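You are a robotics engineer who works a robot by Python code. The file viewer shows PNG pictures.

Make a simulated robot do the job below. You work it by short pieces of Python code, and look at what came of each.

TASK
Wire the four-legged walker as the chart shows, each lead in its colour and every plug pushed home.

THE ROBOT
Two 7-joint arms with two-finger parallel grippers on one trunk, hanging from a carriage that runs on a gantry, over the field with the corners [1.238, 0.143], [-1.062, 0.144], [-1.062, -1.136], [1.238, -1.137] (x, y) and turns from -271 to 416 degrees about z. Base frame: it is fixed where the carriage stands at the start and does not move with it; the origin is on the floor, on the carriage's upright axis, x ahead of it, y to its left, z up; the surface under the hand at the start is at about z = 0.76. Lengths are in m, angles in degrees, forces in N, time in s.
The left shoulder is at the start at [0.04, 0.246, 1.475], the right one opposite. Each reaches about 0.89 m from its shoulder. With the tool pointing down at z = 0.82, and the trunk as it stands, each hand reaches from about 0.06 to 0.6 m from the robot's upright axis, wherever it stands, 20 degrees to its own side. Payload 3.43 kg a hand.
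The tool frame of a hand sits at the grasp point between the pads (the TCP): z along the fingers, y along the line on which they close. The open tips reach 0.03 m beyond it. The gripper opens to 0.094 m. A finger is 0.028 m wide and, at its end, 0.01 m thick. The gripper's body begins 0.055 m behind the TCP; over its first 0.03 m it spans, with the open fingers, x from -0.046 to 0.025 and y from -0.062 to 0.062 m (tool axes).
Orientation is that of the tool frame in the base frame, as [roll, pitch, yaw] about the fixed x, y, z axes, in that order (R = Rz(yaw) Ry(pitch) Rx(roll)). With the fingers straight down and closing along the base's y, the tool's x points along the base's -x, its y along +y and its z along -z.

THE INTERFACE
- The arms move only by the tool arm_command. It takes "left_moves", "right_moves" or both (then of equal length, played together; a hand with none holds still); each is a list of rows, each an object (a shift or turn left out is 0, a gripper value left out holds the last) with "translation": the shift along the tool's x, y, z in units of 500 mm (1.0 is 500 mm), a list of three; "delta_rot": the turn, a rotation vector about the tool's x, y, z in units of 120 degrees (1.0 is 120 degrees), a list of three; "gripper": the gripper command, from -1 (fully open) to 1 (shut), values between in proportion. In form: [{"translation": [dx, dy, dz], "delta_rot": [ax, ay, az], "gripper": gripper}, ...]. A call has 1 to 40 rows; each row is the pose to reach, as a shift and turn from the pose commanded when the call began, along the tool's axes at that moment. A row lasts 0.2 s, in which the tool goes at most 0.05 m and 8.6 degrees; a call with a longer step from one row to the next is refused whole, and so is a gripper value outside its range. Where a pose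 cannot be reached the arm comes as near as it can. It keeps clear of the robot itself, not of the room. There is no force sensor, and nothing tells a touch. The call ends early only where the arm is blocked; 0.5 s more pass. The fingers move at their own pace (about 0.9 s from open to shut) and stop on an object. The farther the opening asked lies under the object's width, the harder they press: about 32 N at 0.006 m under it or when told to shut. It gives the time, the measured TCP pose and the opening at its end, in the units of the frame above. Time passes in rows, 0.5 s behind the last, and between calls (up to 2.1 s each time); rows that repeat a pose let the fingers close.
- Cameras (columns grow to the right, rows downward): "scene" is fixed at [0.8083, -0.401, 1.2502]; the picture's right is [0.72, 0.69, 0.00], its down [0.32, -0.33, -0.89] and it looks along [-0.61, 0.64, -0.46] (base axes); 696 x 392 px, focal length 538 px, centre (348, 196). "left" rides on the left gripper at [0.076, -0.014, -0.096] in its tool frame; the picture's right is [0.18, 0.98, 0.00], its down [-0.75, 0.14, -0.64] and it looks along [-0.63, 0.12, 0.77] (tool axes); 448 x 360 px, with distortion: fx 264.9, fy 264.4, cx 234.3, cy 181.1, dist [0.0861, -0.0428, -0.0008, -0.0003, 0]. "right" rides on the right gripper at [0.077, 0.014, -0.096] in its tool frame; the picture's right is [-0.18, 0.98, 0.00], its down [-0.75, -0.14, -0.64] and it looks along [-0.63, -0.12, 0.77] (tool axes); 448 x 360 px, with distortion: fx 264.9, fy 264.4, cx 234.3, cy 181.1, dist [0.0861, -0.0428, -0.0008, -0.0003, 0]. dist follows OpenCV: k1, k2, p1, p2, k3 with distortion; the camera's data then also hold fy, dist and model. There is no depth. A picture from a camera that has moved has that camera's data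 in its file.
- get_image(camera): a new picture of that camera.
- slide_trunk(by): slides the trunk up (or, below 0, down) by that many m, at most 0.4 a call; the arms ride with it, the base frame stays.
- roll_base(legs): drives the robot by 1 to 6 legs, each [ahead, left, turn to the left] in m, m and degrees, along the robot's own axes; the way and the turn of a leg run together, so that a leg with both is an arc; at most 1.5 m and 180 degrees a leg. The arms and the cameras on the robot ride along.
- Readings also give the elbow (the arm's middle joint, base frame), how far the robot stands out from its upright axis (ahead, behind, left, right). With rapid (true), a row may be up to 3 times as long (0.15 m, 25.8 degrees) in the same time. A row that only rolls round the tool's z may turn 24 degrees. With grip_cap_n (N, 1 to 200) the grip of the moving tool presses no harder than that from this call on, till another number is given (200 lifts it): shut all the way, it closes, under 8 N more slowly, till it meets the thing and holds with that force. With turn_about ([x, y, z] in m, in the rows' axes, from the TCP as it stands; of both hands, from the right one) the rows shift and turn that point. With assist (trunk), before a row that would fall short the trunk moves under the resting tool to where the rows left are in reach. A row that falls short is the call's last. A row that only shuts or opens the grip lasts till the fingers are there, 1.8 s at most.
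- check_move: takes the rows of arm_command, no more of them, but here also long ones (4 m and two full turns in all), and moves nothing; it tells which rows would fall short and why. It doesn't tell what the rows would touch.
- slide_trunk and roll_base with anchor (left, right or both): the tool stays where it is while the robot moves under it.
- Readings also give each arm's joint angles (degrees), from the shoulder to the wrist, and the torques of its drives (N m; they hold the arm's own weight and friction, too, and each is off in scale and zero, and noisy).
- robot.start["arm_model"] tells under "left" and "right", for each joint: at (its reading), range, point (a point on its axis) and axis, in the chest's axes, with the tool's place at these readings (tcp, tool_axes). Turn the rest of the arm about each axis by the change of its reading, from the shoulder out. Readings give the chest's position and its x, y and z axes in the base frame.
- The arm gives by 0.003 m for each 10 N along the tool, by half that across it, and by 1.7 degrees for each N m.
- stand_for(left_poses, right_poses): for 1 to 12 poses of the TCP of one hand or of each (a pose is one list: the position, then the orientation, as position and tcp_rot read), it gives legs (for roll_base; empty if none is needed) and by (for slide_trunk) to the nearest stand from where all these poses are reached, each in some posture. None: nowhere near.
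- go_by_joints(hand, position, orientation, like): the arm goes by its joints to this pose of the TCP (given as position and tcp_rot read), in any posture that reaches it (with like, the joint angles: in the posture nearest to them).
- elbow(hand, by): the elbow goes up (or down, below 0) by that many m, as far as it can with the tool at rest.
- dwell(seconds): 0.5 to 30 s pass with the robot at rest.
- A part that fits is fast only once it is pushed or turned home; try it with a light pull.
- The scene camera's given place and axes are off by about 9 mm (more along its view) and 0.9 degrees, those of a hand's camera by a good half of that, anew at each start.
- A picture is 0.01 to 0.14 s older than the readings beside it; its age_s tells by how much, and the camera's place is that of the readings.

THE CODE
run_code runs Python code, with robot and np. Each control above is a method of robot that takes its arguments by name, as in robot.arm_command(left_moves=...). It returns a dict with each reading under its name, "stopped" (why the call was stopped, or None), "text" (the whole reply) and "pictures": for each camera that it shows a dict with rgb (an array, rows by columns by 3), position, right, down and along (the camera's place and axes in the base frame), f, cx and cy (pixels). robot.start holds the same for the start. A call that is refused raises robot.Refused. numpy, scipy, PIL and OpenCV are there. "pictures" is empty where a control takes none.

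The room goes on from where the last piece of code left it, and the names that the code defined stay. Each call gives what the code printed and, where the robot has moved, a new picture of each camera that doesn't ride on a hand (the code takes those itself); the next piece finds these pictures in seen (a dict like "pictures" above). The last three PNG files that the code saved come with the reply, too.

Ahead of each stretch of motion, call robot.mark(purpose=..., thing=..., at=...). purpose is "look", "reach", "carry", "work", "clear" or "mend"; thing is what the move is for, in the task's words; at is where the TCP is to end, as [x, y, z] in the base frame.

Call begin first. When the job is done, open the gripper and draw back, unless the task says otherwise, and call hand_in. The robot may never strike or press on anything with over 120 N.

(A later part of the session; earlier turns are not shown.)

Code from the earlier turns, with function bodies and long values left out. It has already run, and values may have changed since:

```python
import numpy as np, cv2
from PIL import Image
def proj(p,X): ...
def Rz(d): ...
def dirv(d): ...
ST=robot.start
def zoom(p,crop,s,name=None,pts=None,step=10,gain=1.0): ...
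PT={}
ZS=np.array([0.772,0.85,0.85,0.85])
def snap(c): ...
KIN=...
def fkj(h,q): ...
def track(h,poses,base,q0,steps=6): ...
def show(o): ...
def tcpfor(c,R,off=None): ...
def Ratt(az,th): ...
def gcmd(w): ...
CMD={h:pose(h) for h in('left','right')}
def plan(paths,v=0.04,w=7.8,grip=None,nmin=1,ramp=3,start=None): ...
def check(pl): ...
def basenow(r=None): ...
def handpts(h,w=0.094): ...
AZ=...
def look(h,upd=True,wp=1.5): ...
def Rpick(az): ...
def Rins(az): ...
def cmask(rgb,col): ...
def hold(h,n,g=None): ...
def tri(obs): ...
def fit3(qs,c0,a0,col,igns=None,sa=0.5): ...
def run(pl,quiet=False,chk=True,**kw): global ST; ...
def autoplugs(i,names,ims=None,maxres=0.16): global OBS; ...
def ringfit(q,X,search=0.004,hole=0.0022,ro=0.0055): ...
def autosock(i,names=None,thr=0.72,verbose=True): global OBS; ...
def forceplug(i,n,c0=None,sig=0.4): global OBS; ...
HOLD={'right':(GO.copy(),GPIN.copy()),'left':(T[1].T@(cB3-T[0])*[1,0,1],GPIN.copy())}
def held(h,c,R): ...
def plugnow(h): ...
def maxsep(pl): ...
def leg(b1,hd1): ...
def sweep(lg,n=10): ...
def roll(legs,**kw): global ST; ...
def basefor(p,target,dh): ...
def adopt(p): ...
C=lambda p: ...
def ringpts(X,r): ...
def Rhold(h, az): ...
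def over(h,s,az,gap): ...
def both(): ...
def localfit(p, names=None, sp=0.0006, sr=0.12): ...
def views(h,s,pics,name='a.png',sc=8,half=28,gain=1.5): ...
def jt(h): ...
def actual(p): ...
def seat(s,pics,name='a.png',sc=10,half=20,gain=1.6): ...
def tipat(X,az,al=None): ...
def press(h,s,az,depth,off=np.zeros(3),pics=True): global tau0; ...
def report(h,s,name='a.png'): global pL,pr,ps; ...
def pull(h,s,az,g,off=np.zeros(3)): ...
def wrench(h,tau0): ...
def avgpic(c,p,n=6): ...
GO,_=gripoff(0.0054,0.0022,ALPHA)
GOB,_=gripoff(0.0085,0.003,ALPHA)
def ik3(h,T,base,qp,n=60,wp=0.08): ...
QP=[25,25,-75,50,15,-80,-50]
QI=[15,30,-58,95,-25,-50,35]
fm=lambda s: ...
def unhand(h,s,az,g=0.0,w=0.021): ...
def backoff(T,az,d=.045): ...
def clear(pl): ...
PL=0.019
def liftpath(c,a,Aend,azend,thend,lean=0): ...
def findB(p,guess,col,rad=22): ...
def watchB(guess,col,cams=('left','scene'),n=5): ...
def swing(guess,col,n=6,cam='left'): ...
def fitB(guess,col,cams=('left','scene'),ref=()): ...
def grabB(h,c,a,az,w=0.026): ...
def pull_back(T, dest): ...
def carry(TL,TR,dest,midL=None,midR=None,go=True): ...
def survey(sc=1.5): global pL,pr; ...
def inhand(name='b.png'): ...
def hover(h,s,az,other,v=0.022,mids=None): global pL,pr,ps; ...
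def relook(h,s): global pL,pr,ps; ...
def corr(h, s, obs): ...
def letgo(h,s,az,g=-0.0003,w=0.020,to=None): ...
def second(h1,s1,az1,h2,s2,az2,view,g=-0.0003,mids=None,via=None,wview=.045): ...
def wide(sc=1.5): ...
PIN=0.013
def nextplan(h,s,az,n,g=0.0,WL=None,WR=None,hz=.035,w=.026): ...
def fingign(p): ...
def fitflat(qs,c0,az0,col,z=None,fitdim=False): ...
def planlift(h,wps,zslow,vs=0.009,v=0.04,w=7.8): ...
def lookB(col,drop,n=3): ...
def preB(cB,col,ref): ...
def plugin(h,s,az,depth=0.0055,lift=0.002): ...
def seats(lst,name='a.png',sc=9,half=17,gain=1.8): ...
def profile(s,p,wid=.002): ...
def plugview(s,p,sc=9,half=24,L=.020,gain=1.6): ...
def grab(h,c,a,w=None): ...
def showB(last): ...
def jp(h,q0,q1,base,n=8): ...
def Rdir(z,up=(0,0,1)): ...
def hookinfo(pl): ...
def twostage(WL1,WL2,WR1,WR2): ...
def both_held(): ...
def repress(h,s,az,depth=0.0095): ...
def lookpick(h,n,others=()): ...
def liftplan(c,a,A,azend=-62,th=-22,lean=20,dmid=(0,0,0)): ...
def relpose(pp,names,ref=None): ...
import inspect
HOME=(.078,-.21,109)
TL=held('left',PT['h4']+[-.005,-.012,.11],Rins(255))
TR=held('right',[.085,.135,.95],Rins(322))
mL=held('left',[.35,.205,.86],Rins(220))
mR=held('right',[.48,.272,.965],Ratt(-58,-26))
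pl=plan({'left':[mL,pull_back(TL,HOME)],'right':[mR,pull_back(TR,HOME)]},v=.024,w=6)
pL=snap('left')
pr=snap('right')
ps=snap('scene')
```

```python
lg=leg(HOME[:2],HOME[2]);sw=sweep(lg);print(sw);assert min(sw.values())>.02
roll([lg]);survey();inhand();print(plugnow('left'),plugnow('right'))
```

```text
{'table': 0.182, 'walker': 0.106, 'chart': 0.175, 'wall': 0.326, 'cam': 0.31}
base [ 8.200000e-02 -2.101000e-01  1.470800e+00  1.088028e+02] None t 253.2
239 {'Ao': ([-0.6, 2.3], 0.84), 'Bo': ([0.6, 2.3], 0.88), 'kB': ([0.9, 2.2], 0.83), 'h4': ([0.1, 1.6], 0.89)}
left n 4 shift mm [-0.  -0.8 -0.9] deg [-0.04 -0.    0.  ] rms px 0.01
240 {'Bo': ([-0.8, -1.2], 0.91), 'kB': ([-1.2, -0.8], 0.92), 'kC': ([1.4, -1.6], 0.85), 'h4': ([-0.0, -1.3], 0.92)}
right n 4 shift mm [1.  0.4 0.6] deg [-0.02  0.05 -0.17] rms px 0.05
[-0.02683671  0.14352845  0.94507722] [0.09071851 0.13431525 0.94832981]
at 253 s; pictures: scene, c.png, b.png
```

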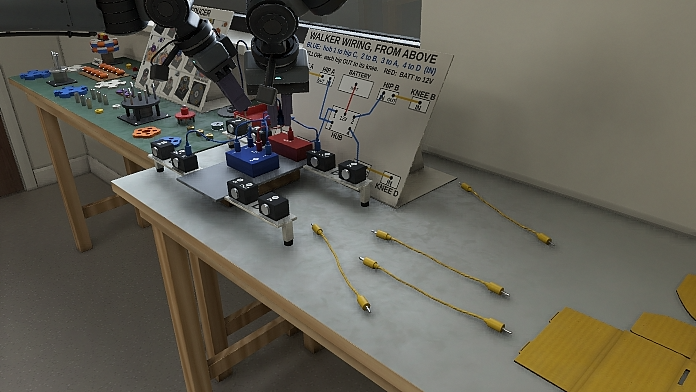

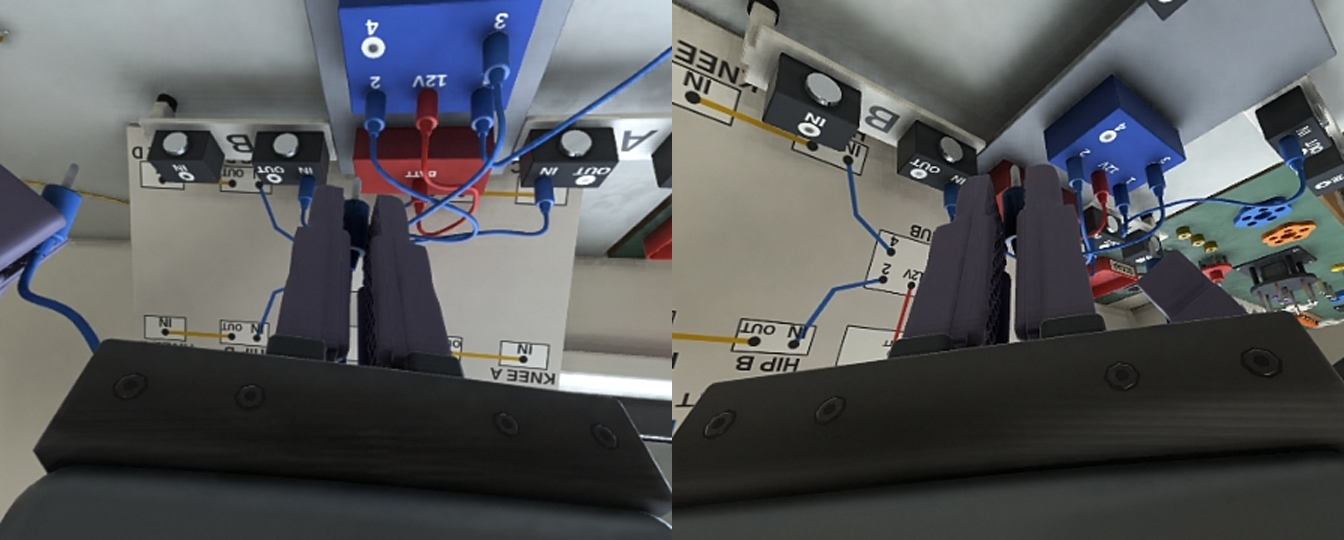

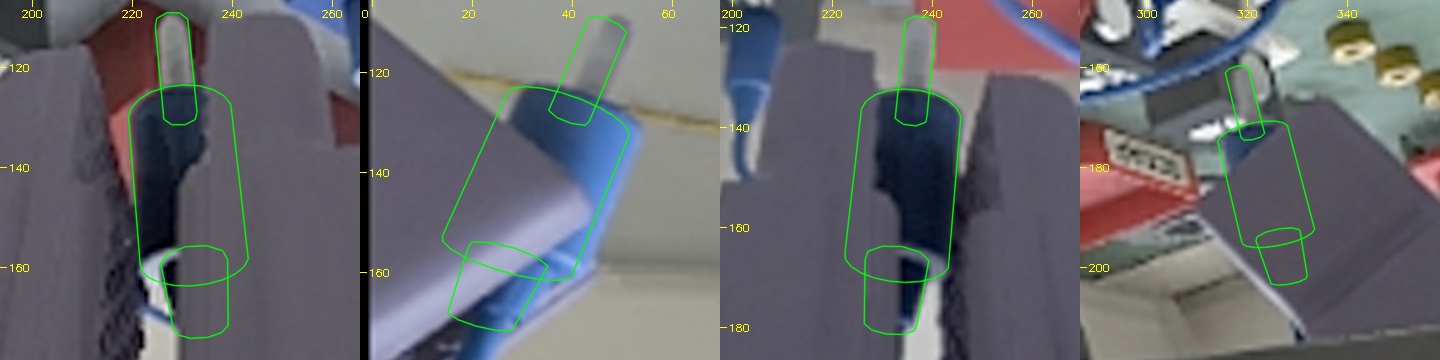

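```python
hover('left','h4',257,held('right',[.085,.115,.895],Rins(325)))
```

```text
0.123 {'left': {'table': 0.099, 'walker': 0.023}, 'right': {'walker': 0.058}}
left [-0.0305  0.1397  0.8856] err mm [ 0.   1.9 -1.1] deg [-0.12 -0.06  0.25] open 0.0111 q [  3  16 -54  93   0 -56  26] elb [-0.25 -0.24  1.14]
right [0.1017 0.1028 0.9213] err mm [-0.3 -0.3  0.2] deg [-0.2   0.02  0.19] open 0.0109 q [  54   44 -124  116    1  -49   80] elb [0.44 0.17 1.31]
t 254.8 rows 7
left n 1 shift mm [-0.7  0.3  0.2] deg [0.03 0.01 0.08] rms px 0.03
right n 4 shift mm [0.9 0.4 0.4] deg [-0.    0.08 -0.08] rms px 0.10
tip-socket mm [-0.6  1.1  3.9]
at 255 s; pictures: scene, a.png
```

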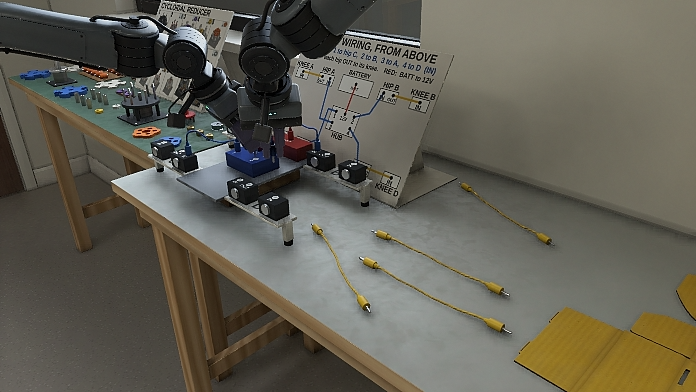

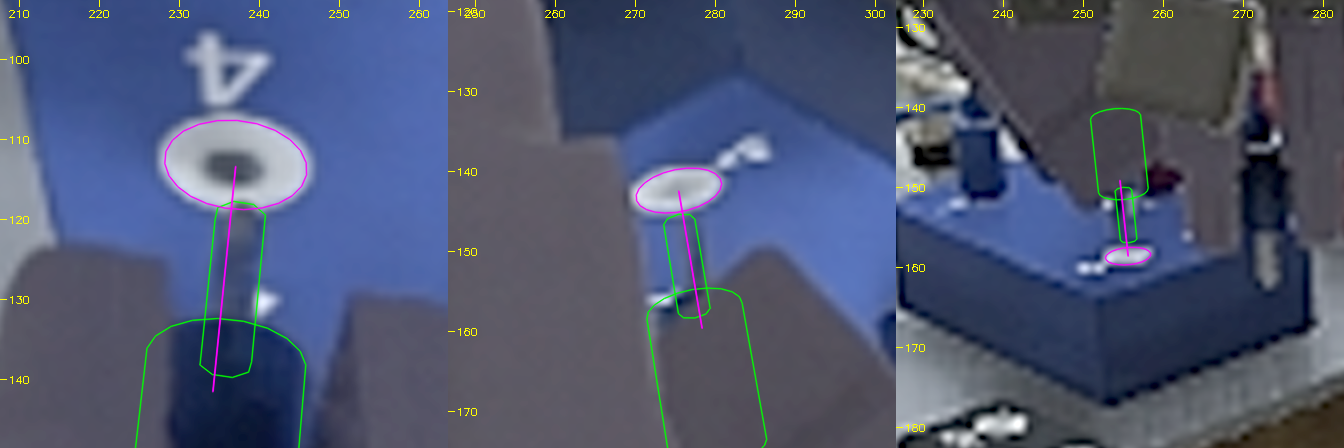

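```python
def pinview(h,s,pics,sc=14,half=14,name='a.png'):
    tip=plugnow(h)+CMD[h][1]@HOLD[h][1]*(PL/2+PIN);ax=CMD[h][1]@HOLD[h][1];top=[];bot=[]
    for p in pics:
        q=C(p);u,v=proj(q,tip-ax*.002)[0];cr=(int(u-half),int(v-half),int(u-half)+2*half,int(v-half)+2*half)
        a=avgpic(p['cam'],p,5);x=a['rgb'][cr[1]:cr[3],cr[0]:cr[2]].astype(float)
        g=x[...,0]*.7+x[...,1]*.3;lo,hi=np.percentile(g,2),np.percentile(g,88);g=np.clip((g-lo)/(hi-lo+1e-6),0,1.2)/1.2*255
        im=cv2.cvtColor(cv2.resize(g.astype(np.uint8),None,fx=sc,fy=sc,interpolation=cv2.INTER_CUBIC),cv2.COLOR_GRAY2RGB)
        tr=lambda uv:np.round(((uv-np.array(cr[:2])+.5)*sc-.5)*16).astype(np.int32)
        for x_ in tr(proj(q,ringpts(PT[s],.0055))):cv2.circle(im,tuple(x_),16,(255,0,255),-1,cv2.LINE_AA,4)
        e=np.cross(ax,tip-q['position']);e/=np.linalg.norm(e)
        for k in(0,.002,.004,.006,.008,.010):
            for sg in(-1,1):cv2.circle(im,tuple(tr(proj(q,tip-ax*k+e*sg*.002))[0]),20,(0,255,0),-1,cv2.LINE_AA,4)
        cv2.circle(im,tuple(tr(proj(q,PT[s]))[0]),24,(255,0,255),-1,cv2.LINE_AA,4)
        top.append(im)
    Image.fromarray(np.hstack(top)).save(name)
pinview('left','h4',[pL,pr,ps])
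```

```text
at 255 s; pictures: a.png
```

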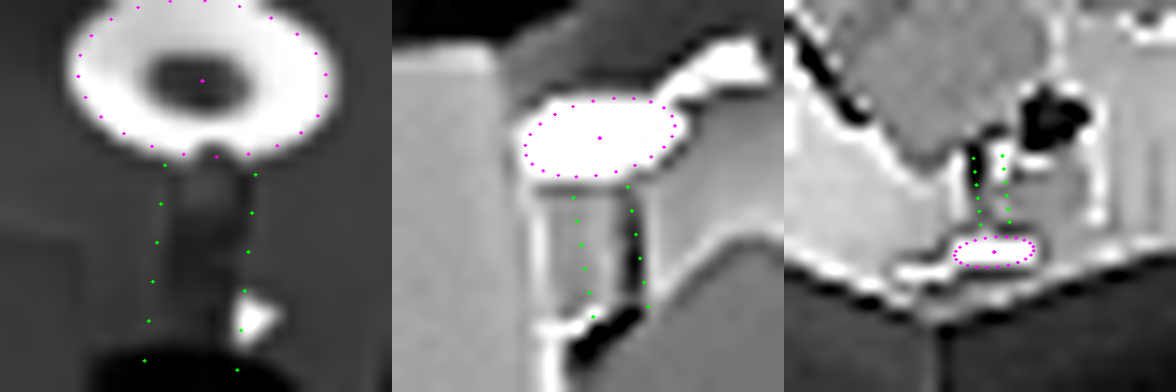

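```python
corr('left','h4',[(pL,.1,None),(pr,.1,None)])
plugin('left','h4',257,0.0065,lift=.0025)
```

```text
plug shift mm [-0.1 -0.1  0. ]
left [-0.0299  0.1393  0.8701] err mm [0.6 1.4 6.9] deg [ 0.49 -0.11 -0.2 ] open 0.0111 q [  3  16 -55  90   1 -52  26] elb [-0.24 -0.24  1.14]
t 256.7 rows 8
force [  1.9   0.3 -12.4] dtau [-5.14  2.02 -1.72 -4.88 -0.91 -0.91  0.03]
left n 1 shift mm [-0.1 -0.  -0.2] deg [-0.02  0.01  0.01] rms px 0.01
right n 4 shift mm [ 0.5 -0.1  0.2] deg [ 0.01  0.07 -0.02] rms px 0.09
face above top mm [ 0.3  0.7 -0.4]
left [-0.0299  0.1388  0.8694] err mm [ 0.6  0.9 -2.4] deg [ 0.12  0.06 -0.15] open 0.0111 q [  3  16 -55  90   1 -53  26] elb [-0.24 -0.24  1.14]
t 257.3 rows 2
force [ 0.  -5.1  4.6] dtau [-1.25 -1.   -0.87  1.08 -0.49 -0.34 -0.01]
left n 1 shift mm [ 0.3 -0.1  0.1] deg [ 0.01 -0.01 -0.03] rms px 0.01
right n 4 shift mm [0.9 0.1 0.3] deg [ 0.04  0.05 -0.06] rms px 0.10
face above top mm [0.1 0.1 0.2]
at 257 s; pictures: scene, a.png
```

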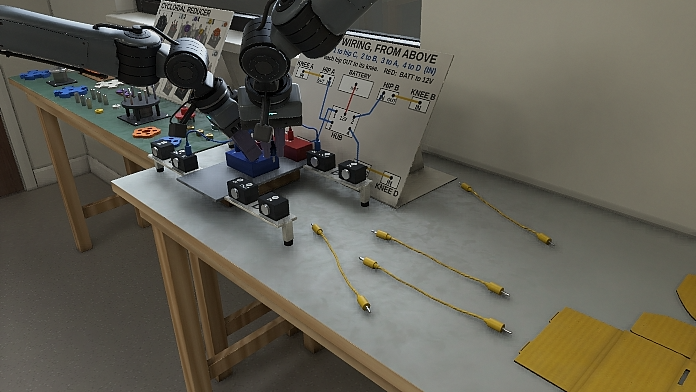

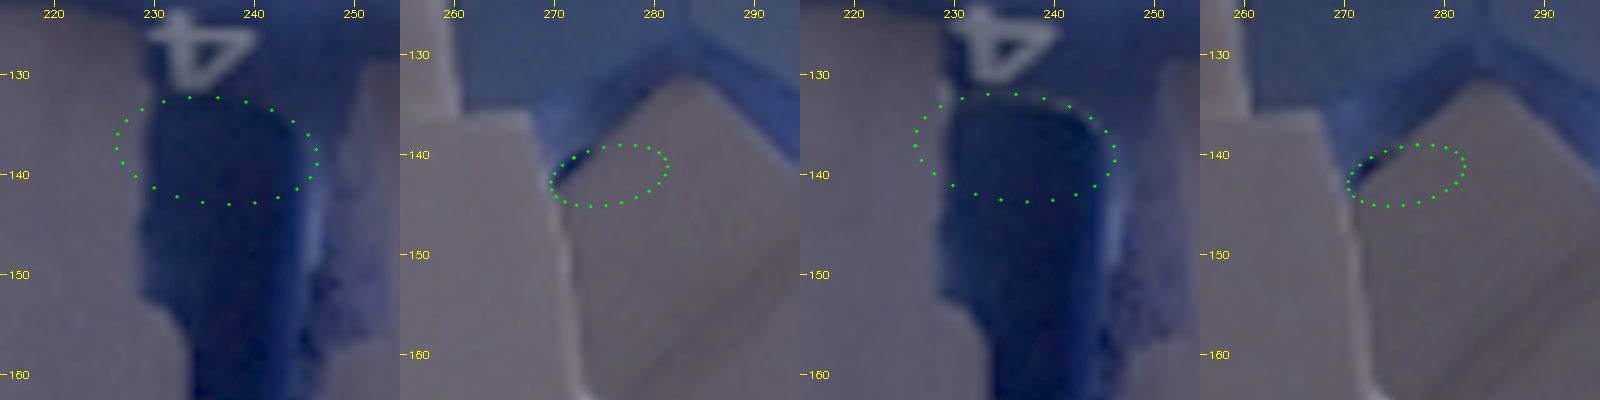

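```python
view=tipat(PT['Di']+dirv(205)*.11+[0,0,.06],215)
T=over('left','h4',257,0)
show(track('left',[backoff(T,257,.04),view],basenow(),ST['left_joint angles']))
T2=over('right','Di',322,PIN+.004)
show(track('right',[T2],basenow(),ST['right_joint angles']))
pl=plan({'left':[backoff(T,257,.04),view],'right':[(T2[0]+[0,0,.018],T2[1]),T2]},v=.02,w=6,ramp=2.5);print(len(pl['left']),clear(pl));check(pl)
def hh(pl,w=.03):
    # least distance between the two hands' outline points
    from scipy.spatial.distance import cdist
    def cloud(h):
        P=handpts(h,w);return np.vstack([P]+[(P[i]*s+P[j]*(1-s))[None] for i in range(len(P)) for j in range(i) for s in(.25,.5,.75) if i%7==j%7 or (i//7==j//7 and i%7<4 and j%7<4 and abs(i-j)==1)])
    CL={h:cloud(h) for h in('left','right')};n=len(next(iter(pl.values())));out=[]
    for i in range(n):
        X={h:CL[h]@(pl[h][i][1] if h in pl else CMD[h][1]).T+(pl[h][i][0] if h in pl else CMD[h][0]) for h in CL};out.append(cdist(X['left'],X['right']).min())
    return np.round(out,3)
print(hh(pl))
```

```text
[  3  23 -58 101   0 -58  31] err 0.000 marg 40 end 43 elb [-0.27 -0.25  1.15]
    [  5  42 -53 113 -42 -39  31] err 0.000 marg 31 end 31 elb [-0.37 -0.28  1.2 ]
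    [ 10  37 -80 107   9 -53  43] err 0.000 marg 29 end 36 elb [0.45 0.02 1.19]
12 {'left': {'table': 0.087, 'walker': 0.011}, 'right': {'table': 0.098, 'walker': 0.023}}
every row is in reach
[0.057 0.057 0.055 0.054 0.056 0.053 0.051 0.051 0.053 0.061 0.067 0.069]
at 257 s; pictures: scene
```

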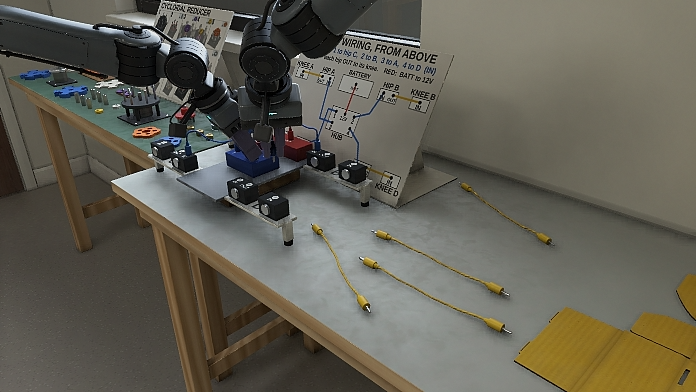

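```python
second('left','h4',257,'right','Di',322,view,g=0.0)
A=np.array(Image.open('a.png'));pinview('right','Di',[pr,pL,ps],name='b.png');wide()
```

```text
{'left': {'table': 0.085, 'walker': 0.009}, 'right': {'table': 0.098, 'walker': 0.023}}
left [-0.0814  0.02    0.9312] err mm [ 1.3 -1.1  1. ] deg [0. 0. 0.] open 0.045 q [ -2  37 -43 112 -46 -42  26] elb [-0.35 -0.3   1.19]
right [0.0468 0.0644 0.8853] err mm [-1.1 -0.6 -1.1] deg [ 0.21 -0.16  0.26] open 0.0109 q [  47   32 -122  107    5  -55   83] elb [0.38 0.15 1.25]
t 261.9 rows 12
right n 1 shift mm [ 0.7 -0.4 -0.9] deg [-0.02 -0.02 -0.01] rms px 0.02
tip-socket mm [-0.3 -0.6  2.4]
at 262 s; pictures: scene, a.png, b.png, c.png
```

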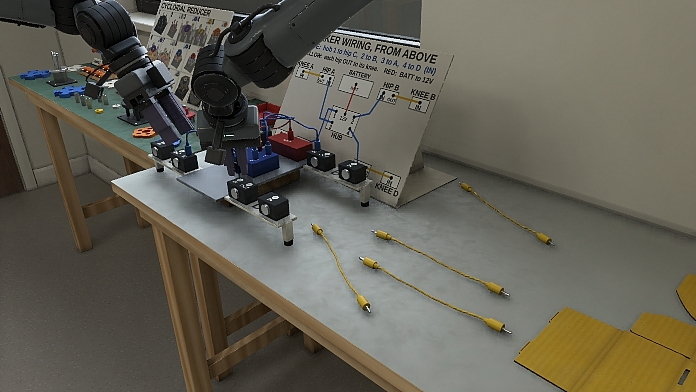

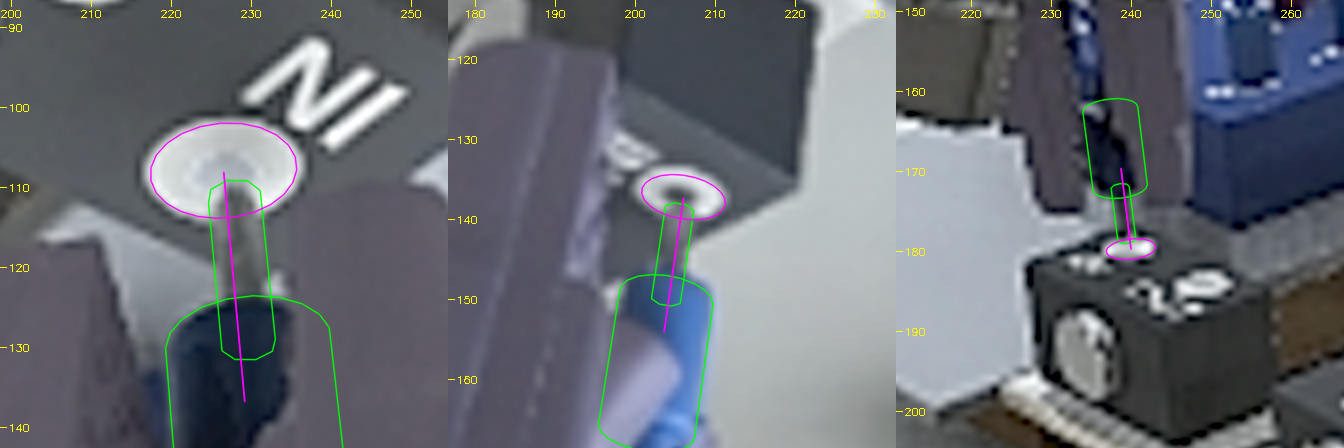

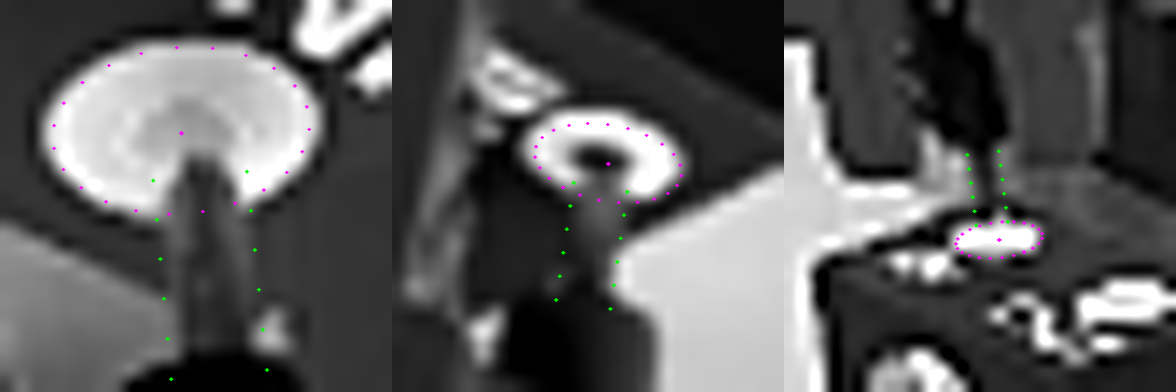

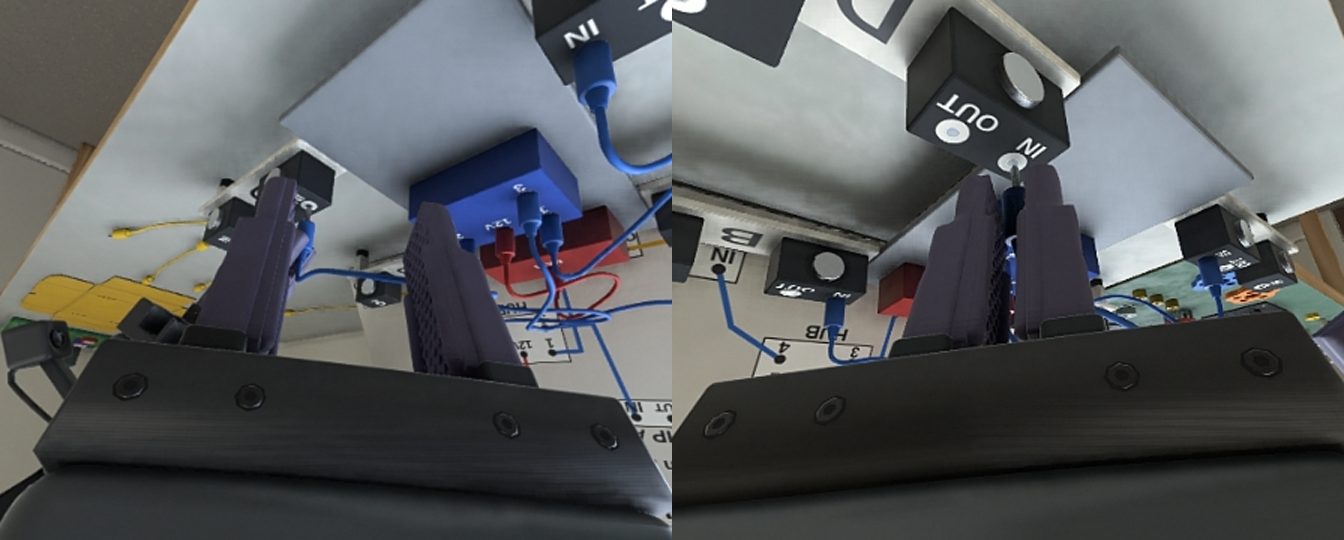

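```python
corr('right','Di',[(pr,0,None),(pL,.25,None)])
plugin('right','Di',322,0.0068,lift=.0025)
```

```text
plug shift mm [-0.2  0.2 -0. ]
right [0.0473 0.0636 0.8703] err mm [-0.7 -1.2  7.6] deg [0.38 0.34 0.15] open 0.0109 q [  46   30 -123  104    7  -54   82] elb [0.38 0.15 1.25]
t 264.0 rows 8
force [ -5.7   2.3 -19.5] dtau [-2.91  0.63 -2.16 -4.85 -0.89  0.26  0.07]
face above top mm [-1.2 -0.7  0.2]
right [0.0469 0.0658 0.8716] err mm [-1.1  1.  -0.6] deg [-0.11 -0.29  0.15] open 0.0109 q [  46   31 -122  104    4  -54   83] elb [0.38 0.15 1.25]
t 264.7 rows 2
force [0.4 0.2 6.8] dtau [ 2.43 -1.05  1.41  1.6   0.69  0.   -0.02]
face above top mm [-0.8  0.9  1.7]
at 265 s; pictures: scene, a.png
```

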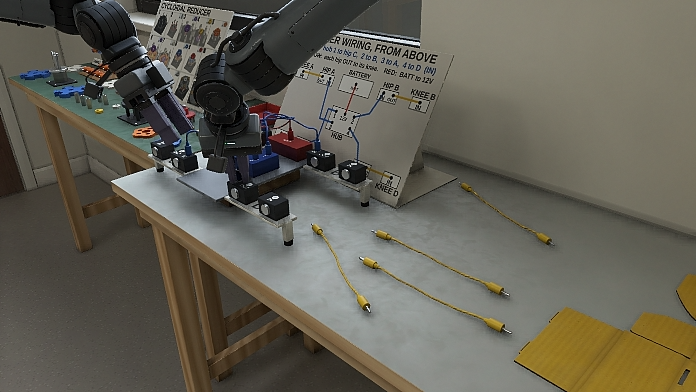

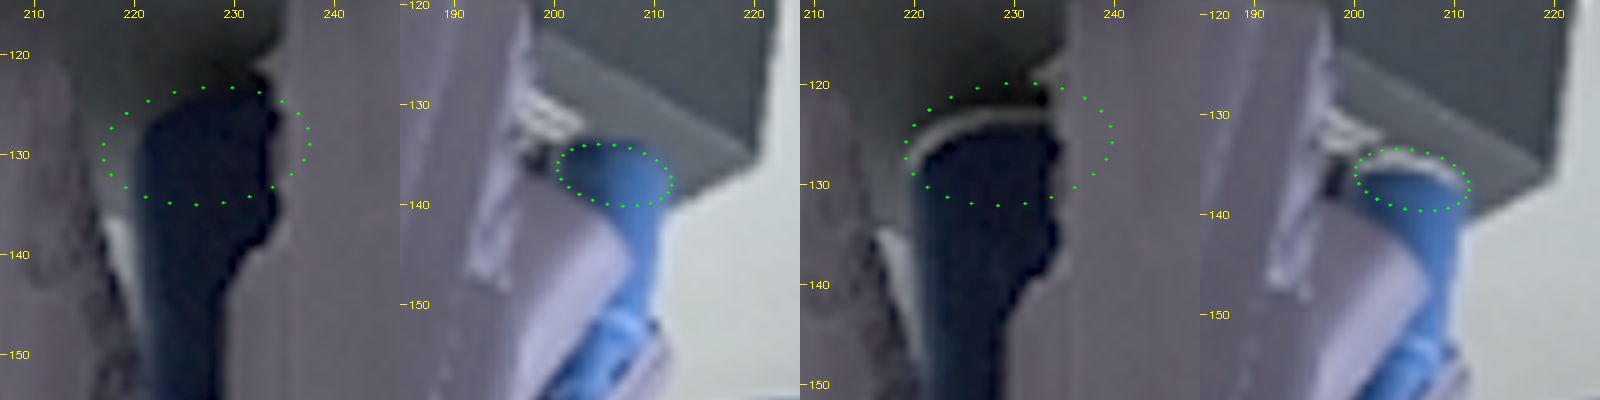

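```python
robot.mark(purpose='work',thing='settle plug in hip D IN',at=over('right','Di',322,0)[0].tolist())
run({'right':[over('right','Di',322,-.0005)+(None,)]});report('right','Di')
```

```text
right [0.047  0.0657 0.8719] err mm [-1.   0.9  2.9] deg [ 0.01 -0.13  0.25] open 0.0109 q [  46   31 -122  104    5  -54   83] elb [0.38 0.15 1.25]
t 265.1 rows 1
force [-1.8  0.9 -1.4] dtau [ 0.9  -1.42  0.23 -0.4   0.29  0.12 -0.03]
face above top mm [-0.7  0.5  2.2]
at 265 s; pictures: scene, a.png
```

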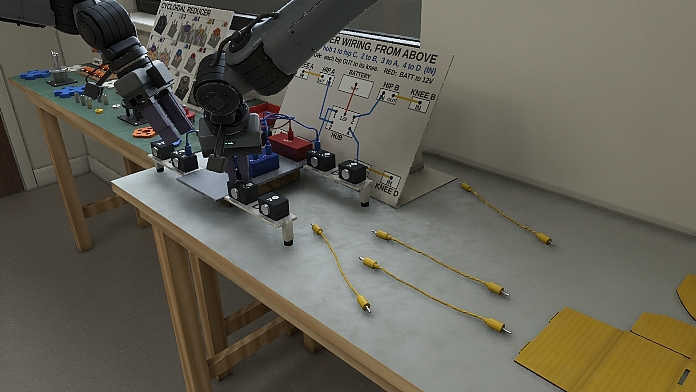

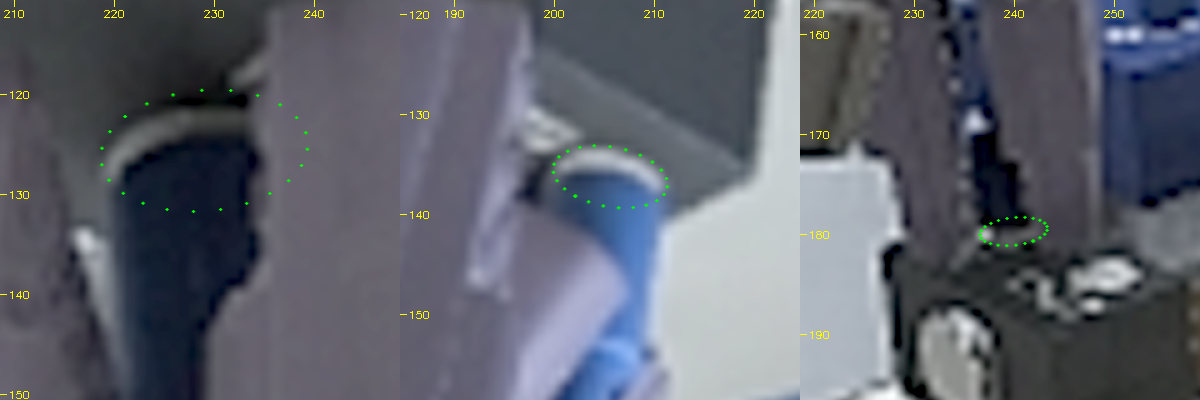

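```python
report('right','Di')
a=avgpic('left',pL);b=avgpic('scene',ps)
seats([('Ci',a),('h3',a),('h1',a),('v12',a),('h4',b),('h2',b),('Bi',b),('bat',b),('Ci',b),('h3',b)],'b.png')
```

```text
force [-1.8  0.9 -1.4] dtau [ 0.9  -1.42  0.23 -0.4   0.29  0.12 -0.03]
face above top mm [-0.7  0.5  2.2]
at 265 s; pictures: a.png, b.png
```

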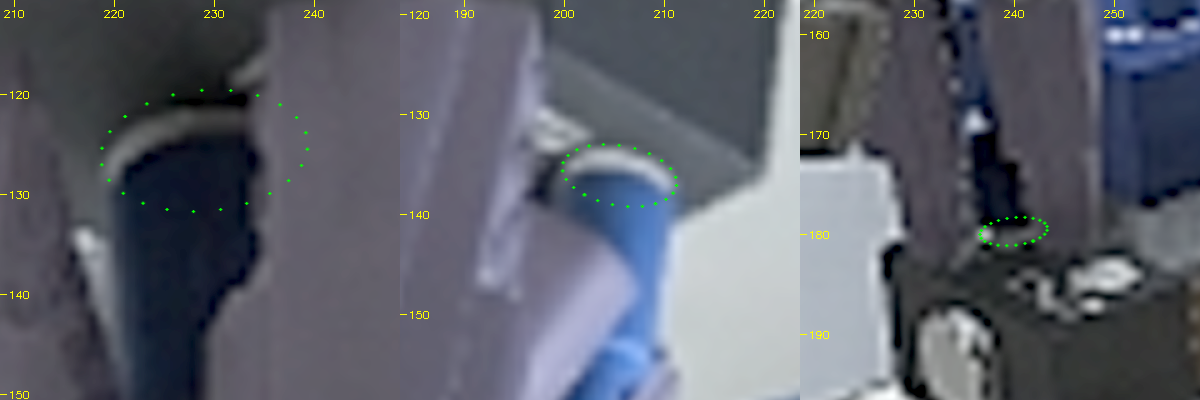

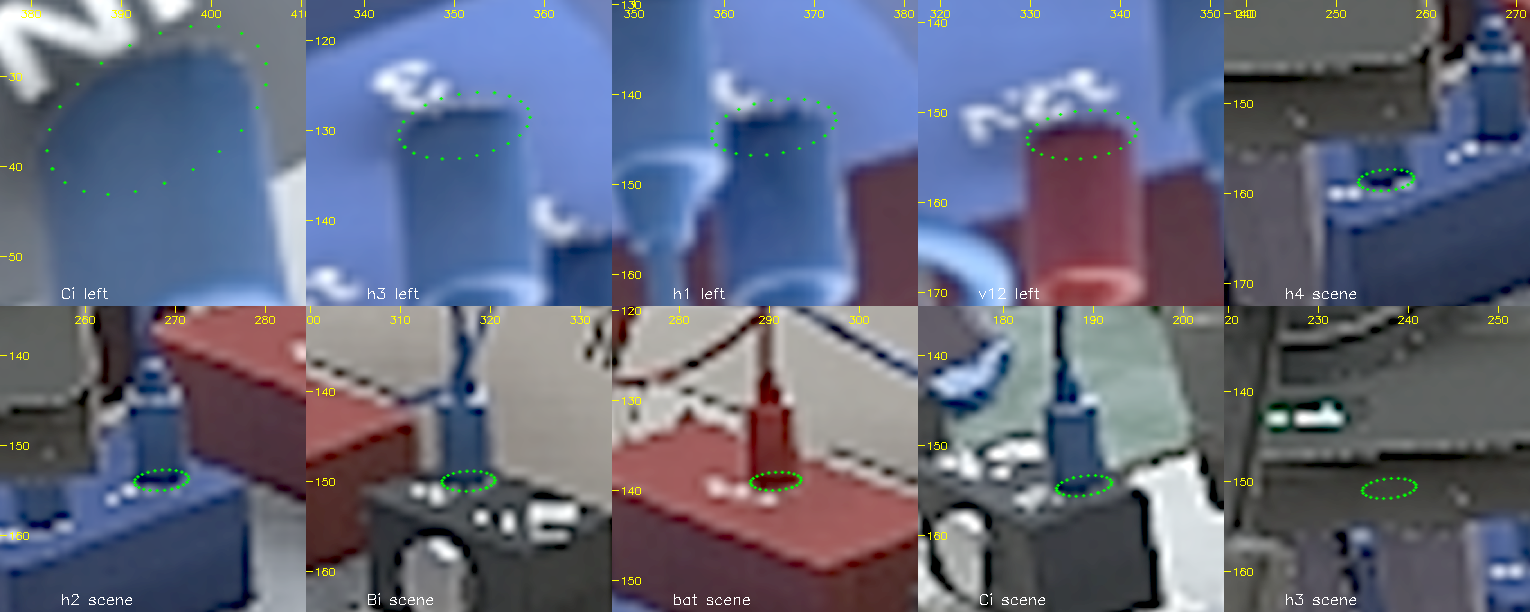

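```python
robot.mark(purpose='work',thing='lift plug clear and press it home again in hip D IN',at=over('right','Di',322,0)[0].tolist())
O=lambda g:over('right','Di',322,g)+(None,)
run({'right':[O(g) for g in(.004,.009,.014,PIN+.003,PIN+.003)]})
relook('right','Di')
```

```text
right [0.0478 0.0664 0.8861] err mm [-0.2  1.6  0.6] deg [ 0.14 -0.11  0.21] open 0.0109 q [  47   32 -121  107    4  -55   83] elb [0.38 0.15 1.25]
t 266.3 rows 5
right n 2 shift mm [ 0.3 -0.1  0.1] deg [-0.    0.15 -0.05] rms px 0.03
tip-socket mm [-0.2  0.7  3.6]
at 266 s; pictures: scene, a.png
```

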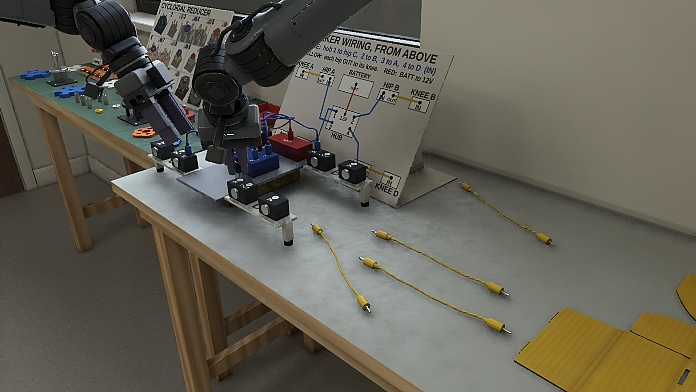

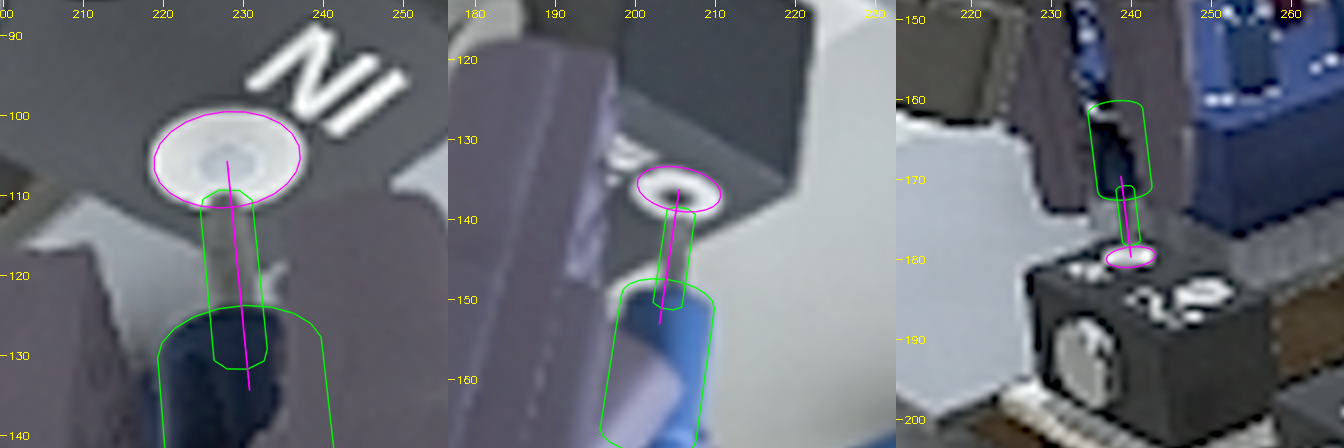

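```python
press('right','Di',322,0.009)
B0=np.array(Image.open('a.png'))
pull('right','Di',322,.0021)
B1=np.array(Image.open('b.png'))
report('right','Di','b.png');B2=np.array(Image.open('b.png'))
Image.fromarray(np.vstack([np.hstack([B0[:,:800],B1[:,:800]]),np.hstack([B2[:,:800],B2[:,:800]*0])])).save('a.png');import os;os.remove('b.png')
```

```text
right [0.0473 0.0635 0.8686] err mm [-0.7 -1.3  8.1] deg [ 0.61  0.92 -0.05] open 0.011 q [  46   30 -124  103    9  -53   82] elb [0.37 0.15 1.24]
t 268.2 rows 8
force [ -4.    1.  -25.3] dtau [-4.56  1.17 -5.1  -6.09 -1.84  0.08 -0.03]
face above top mm [-0.3 -0.4 -0. ]
right [0.0468 0.0638 0.869 ] err mm [-1.2 -1.  -2.6] deg [ 0.27 -0.08  0.06] open 0.0109 q [  46   30 -122  104    6  -54   82] elb [0.38 0.15 1.25]
t 268.7 rows 2
force [ 1.4 -2.4  4.1] dtau [-1.25 -0.53 -0.5   1.79 -0.01  0.22 -0.01]
face above top mm [-1.1 -0.3 -0.1]
force [ 1.4 -2.4  4.1] dtau [-1.25 -0.53 -0.5   1.79 -0.01  0.22 -0.01]
face above top mm [-1.1 -0.3 -0.1]
at 269 s; pictures: scene, a.png
```

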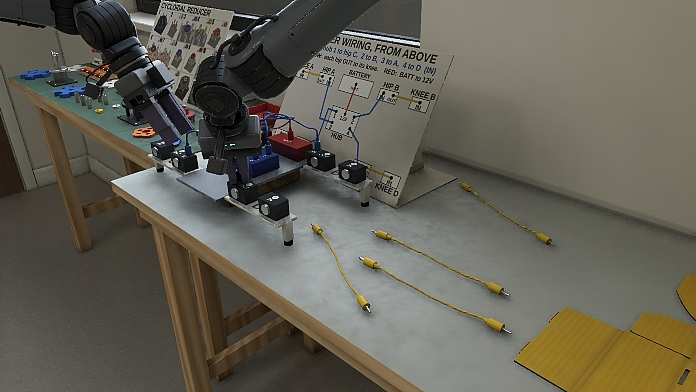

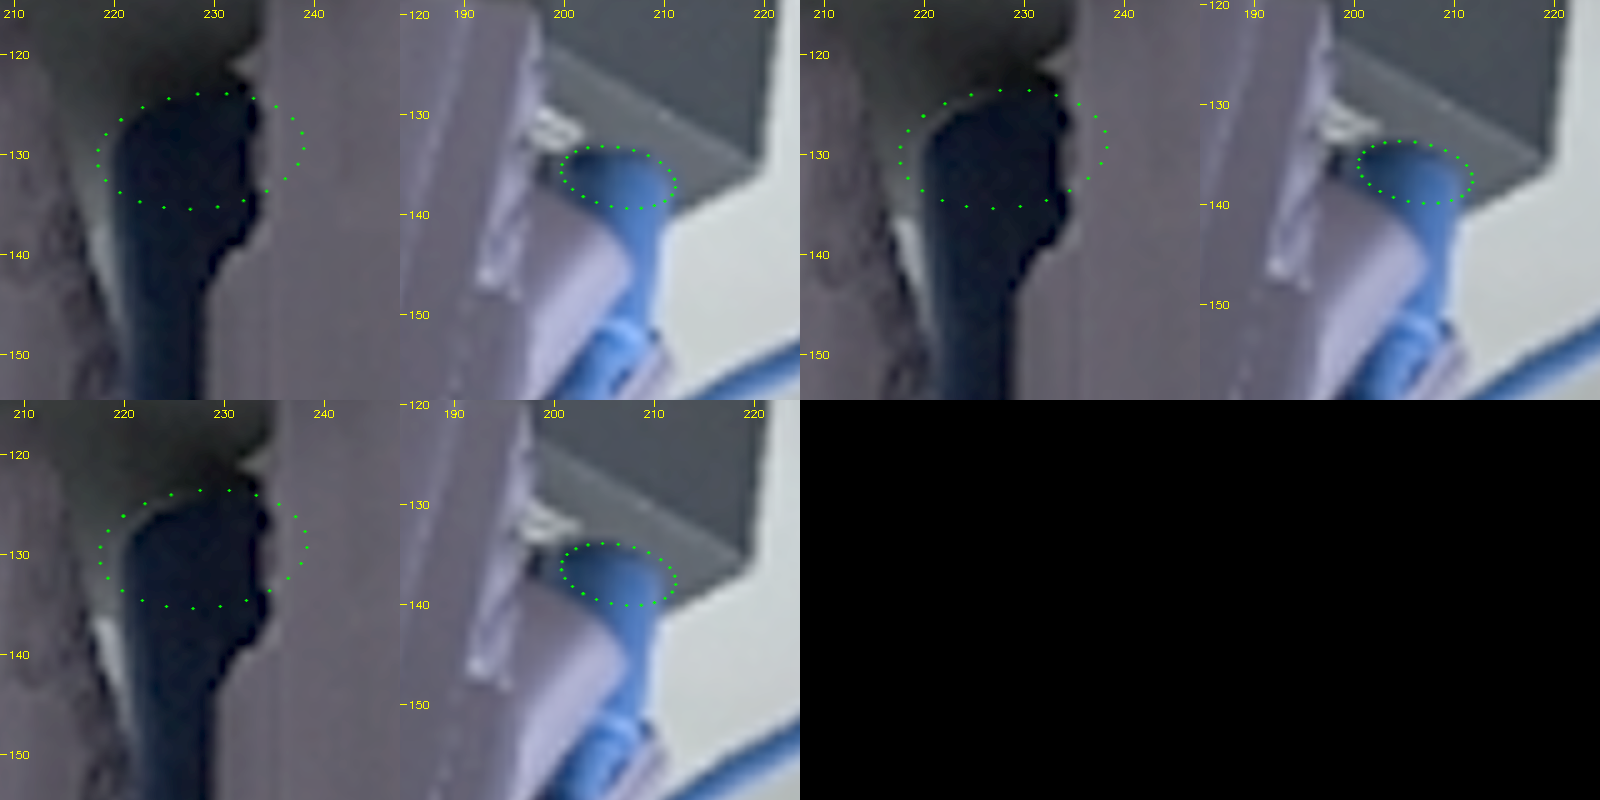

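```python
print(QP,QI);print(KIN['right'][5].T,KIN['left'][5].T)
t,R,pts,J=fkj('right',np.array(ST['right_joint angles']));print(np.round(pts,3),np.round(t,3));print([round(np.linalg.norm(pts[i+1]-pts[i]),3) for i in range(len(pts)-1)],np.linalg.norm(t-pts[5]))
print(ST['text'][-900:])
```

```text
[25, 25, -75, 50, 15, -80, -50] [15, 30, -58, 95, -25, -50, 35]
[[ -66.  -23. -147.    2.  -84. -115. -172.]
 [ 170.  147.  147.  144.   84.  115.  172.]] [[ -66.  -23. -147.    2.  -84. -115. -172.]
 [ 170.  147.  147.  144.   84.  115.  172.]]
[[ 0.04  -0.173  0.   ]
 [ 0.04  -0.246  0.   ]
 [ 0.103 -0.298 -0.061]
 [ 0.246 -0.395 -0.226]
 [ 0.205 -0.172 -0.397]
 [ 0.195 -0.104 -0.434]
 [ 0.217 -0.09  -0.483]] [ 0.27  -0.056 -0.602]
[np.float64(0.073), np.float64(0.102), np.float64(0.239), np.float64(0.285), np.float64(0.078), np.float64(0.055)] 0.1900000304398532
t: 268.7
left_position: [-0.0806, 0.0209, 0.9312]
left_tcp_rot: [180.0, 27.8, -145.0]
left_opening: 0.045
left_joint angles: [-2.2, 37.3, -43.1, 112.1, -46.4, -41.9, 26.5]
left_joint torques: [5.64, 4.71, 3.81, 7.79, 0.15, 0.41, 0.2]
left_elbow: [-0.3483, -0.3011, 1.1899]
right_position: [0.0468, 0.0638, 0.869]
right_tcp_rot: [-179.7, 28.1, -37.8]
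right_opening: 0.0109
right_joint angles: [45.6, 30.5, -122.5, 103.5, 6.3, -53.7, 82.3]
right_joint torques: [9.85, 0.37, 5.11, 7.68, 0.77, 0.39, 0.28]
right_elbow: [0.3775, 0.1496, 1.2452]
right joints allow a turn about the tool's z of: [200.0, -290.0]
trunk travel left (down, up): [-0.704, 0.077]
robot x, y, heading: [0.0814, -0.2114, 108.7]
stands out: [0.323, 0.094, 0.516, 0.475]
chest position: [0.0818, -0.2096, 1.4705]
chest axes: [[-0.3226, 0.9465, 0.0002], [-0.9465, -0.3226, 0.0], [0.0001, -0.0002, 1.0]]
at 269 s; pictures: none, as the robot has not moved
```

```python
import itertools,time
def evalP(n,nL,b,dA=(0,0),relR=-152,relL=123,zA=.975):
    base=(b[0],b[1],1.471,b[2]);c=PT[n].copy();a=AZ[n]
    s1=ik3('right',tcpfor(c,Rpick(a),GO),base,QP,30)
    A=np.array([PT[nL][0]+.02+dA[0],PT[nL][1]+dA[1],zA]);azR=b[2]+relR
    s2=ik3('right',tcpfor(A,Ratt(azR,-22),GO),base,[45,45,-110,110,-20,-45,80],30)
    B=A-dirv(azR)*.025-[0,0,.16]
    s3=ik3('left',tcpfor(B,Rins(b[2]+relL),GOB),base,QI,30)
    return s1,s2,s3
t0=time.time();res=[]
for x,y,hd in itertools.product([.08,.14,.2,.26],[-.32,-.26,-.2],[65,80,95,109]):
    S=evalP('y3R','y3L',(x,y,hd));sc=min(s[2] if s[1]<.001 else -100*s[1] for s in S);res.append((sc,x,y,hd,S))
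res.sort(key=lambda r:-r[0])
for r in res[:8]:print(np.round(r[:4],2),[fm(s) for s in r[4]])
print(time.time()-t0)
```

```text
[15.56  0.26 -0.2  95.  ] ['[ 18  10 -80  45  16 -99 -37] m15', '[  52   44 -100  127  -49  -58  120] m17', '[ 12  14 -67  81 -14 -44  26] m21']
[14.97  0.14 -0.2  80.  ] ['[ 24  11 -87  39  15 -88 -44] m19', '[  56   50 -101  124  -43  -50  112] m19', '[ 18   7 -68  71 -17 -42  29] m14']
[13.54  0.2  -0.2  95.  ] ['[ 17  18 -79  50  19 -97 -40] m17', '[  51   58 -102  130  -34  -54  103] m13', '[ 15   6 -72  73 -11 -45  28] m13']
[12.11  0.2  -0.2  80.  ] ['[ 25   4 -88  35  11 -90 -39] m12', '[ 54  38 -99 122 -54 -55 126] m22', '[ 14  16 -64  80 -19 -42  28] m23']
[10.63  0.26 -0.26 95.  ] ['[ 24   3 -75  28   8 -91 -35] m10', '[  58   43 -100  120  -49  -49  118] m24', '[ 19  10 -65  71 -21 -40  30] m17']
[ 10.45   0.26  -0.2  109.  ] ['[   9   20  -70   56   22 -103  -37] m11', '[  47   63 -104  134  -24  -56   93] m10', '[ 13   5 -75  75  -6 -46  26] m12']
[ 9.36  0.2  -0.26 95.  ] ['[ 22  11 -75  36  15 -91 -42] m19', '[  57   55 -101  123  -40  -45  107] m20', '[ 22   1 -70  63 -18 -40  31] m9']
[  7.17   0.26  -0.26 109.  ] ['[ 14  16 -66  46  22 -98 -43] m16', '[  54   62 -102  128  -33  -47   99] m16', '[ 20  -1 -73  64 -14 -42  31] m7']
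2.5852181911468506
at 269 s; pictures: none, as the robot has not moved
```

```python
SP=(.18,-.2,85)
for n,nL in(('y3R','y3L'),('y2R','y2L')):print(n,[fm(s) for s in evalP(n,nL,SP)])
n='y3R';cP=PT[n].copy();cP[2]=ZS[0];a=AZ[n];print(ZS)
APP=(np.array([cP[0]-.10,cP[1]-.005,.945]),Ratt(a-12,32))
WAIT2=(np.array([.125,.03,.985]),Rins(205))
Tn=over('right','Di',322,-.0005)
WR=[backoff(Tn,322),(np.array([.115,.085,.965]),Ratt(-22,-14)),pull_back(APP,SP)];WL=[pull_back(WAIT2,SP)]
st=dict(CMD);st['right']=Tn
pl=plan({'left':WL,'right':WR},start=st,grip={'right':lambda f:gcmd(.020 if f<.25 else .032),'left':gcmd(.036)})
print(len(pl['right']),clear(pl),hh(pl));check(pl)
o=track('right',WR,basenow(),ST['right_joint angles']);show(o);ol=track('left',WL,basenow(),ST['left_joint angles']);show(ol)
hov=tcpfor(cP+dirv(a)*-.005+[0,0,.035],Rpick(a),GO)
show(track('right',[hov,tcpfor(cP,Rpick(a),GO)],(SP[0],SP[1],1.471,SP[2]),o[-1][0]))
print(WR[-1][0],WL[-1][0])
```

```text
y3R ['[ 22  12 -85  43  16 -92 -42] m19', '[  54   49 -101  126  -44  -53  114] m18', '[ 16   9 -68  75 -15 -43  28] m17']
y2R ['[ 29  -2 -80  20   0 -86 -33] ERR0.022 m5', '[ 60  37 -98 113 -52 -46 121] m30', '[ 21  11 -62  69 -25 -37  30] m19']
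[0.76506598 0.83384275 0.83401123 0.83422297]
15 {'left': {'walker': 0.07}, 'right': {'table': 0.086, 'walker': 0.011}} [0.069 0.076 0.091 0.11  0.129 0.145 0.155 0.163 0.168 0.175 0.183 0.18
 0.179 0.179 0.179]
every row is in reach
    [  7  41 -80 114  14 -55  39] err 0.000 marg 30 end 30 elb [0.48 0.01 1.2 ]
    [ 17  44 -61 121 -63 -55  82] err 0.000 marg 21 end 21 elb [0.48 0.06 1.22]
    [  75   12 -131   92  -80  -16   94] err 0.000 marg 4 end 4 elb [0.24 0.23 1.37]
    [ -5  45 -53 128 -30 -53  38] err 0.000 marg 15 end 15 elb [-0.38 -0.33  1.21]
    [ 33   4 -84  30 -74 -85  39] err 0.040 marg 0 end 9 elb [0.44 0.   1.19]
    [ 28   7 -83  33 -42 -87   9] err 0.000 marg 17 end 27 elb [ 0.45 -0.02  1.17]
[0.18560586 0.18464805 0.945     ] [-0.06140682 -0.02140647  0.985     ]
at 269 s; pictures: scene
```

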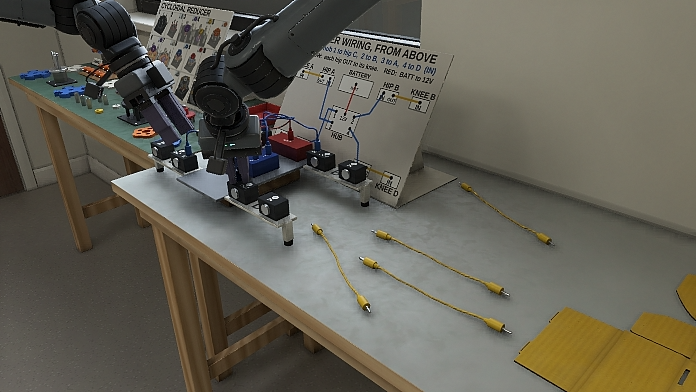

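```python
def fkw(h,q,base):
    t,R,pts,_=fkj(h,np.array(q,float));B=Rz(base[3]);return B@t+np.array(base[:3]),B@R
def jway(h,T0,T1,q0,q1,base,ss=(.25,.5,.75),dz=0.0,straight=1.0):
    # attitudes from a joint-space blend; positions on (nearly) the straight line
    W=[]
    for s in ss:
        t,R=fkw(h,np.array(q0)+(np.array(q1)-q0)*s,base);ln=T0[0]+(T1[0]-T0[0])*s+[0,0,dz*np.sin(np.pi*s)]
        W.append((ln*straight+t*(1-straight),R))
    return W
def push_fw(T,dest):
    b=basenow();Rr=Rz(dest[2]-b[3]);return Rr@(T[0]-[b[0],b[1],0])+[dest[0],dest[1],0],Rr@T[1]
SP=(.18,-.19,87);sb=(SP[0],SP[1],1.471,SP[2])
UP=(np.array([.10,.075,.975]),Ratt(-36,-20))
o=track('right',[backoff(Tn,322),UP],basenow(),ST['right_joint angles']);show(o)
U2=push_fw(UP,SP);q0=ik3('right',U2,sb,ST['right_joint angles'])[0];q1=ik3('right',hov,sb,QP)[0];print(U2[0],np.round(q0),np.round(q1))
for s in(.25,.5,.75):print(np.round(fkw('right',q0+(q1-q0)*s,sb)[0],3),np.round(fkw('right',q0+(q1-q0)*s,sb)[1][:,2],2))
W=jway('right',U2,hov,q0,q1,sb,dz=.03)+[hov]
show(track('right',W+[tcpfor(cP,Rpick(a),GO)],sb,q0))
p2=plan({'right':W},start={'right':U2});print(len(p2['right']),clear(p2))
```

```text
[  7  41 -80 114  14 -55  39] err 0.000 marg 30 end 30 elb [0.48 0.01 1.2 ]
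    [ -1  41 -49 125 -42 -66  68] err 0.000 marg 19 end 19 elb [ 0.49 -0.01  1.2 ]
[0.3026836  0.06744346 0.975     ] [  54.   44. -110.  125.  -36.  -56.  108.] [  22.   22.  -85.   61.   11. -102.  -37.]
[0.323 0.152 0.927] [ 0.05  0.48 -0.88]
[0.373 0.197 0.884] [ 0.36  0.51 -0.78]
[0.44  0.188 0.847] [ 0.67  0.35 -0.65]
    [  44   48 -115  123   13  -74   42] err 0.000 marg 19 end 20 elb [ 0.67 -0.01  1.28]
    [  42   42 -108  113  -24  -90   55] err 0.000 marg 22 end 25 elb [ 0.64 -0.    1.26]
    [  24   35  -85   93  -32 -100   28] err 0.000 marg 14 end 14 elb [ 0.6  -0.05  1.2 ]
    [  21   20  -73   58  -31 -102   -3] err 0.000 marg 12 end 12 elb [ 0.52 -0.04  1.17]
    [ 25  13 -79  42 -36 -92   5] err 0.000 marg 14 end 22 elb [ 0.48 -0.02  1.17]
18 {'right': {'table': 0.039}}
at 269 s; pictures: none, as the robot has not moved
```

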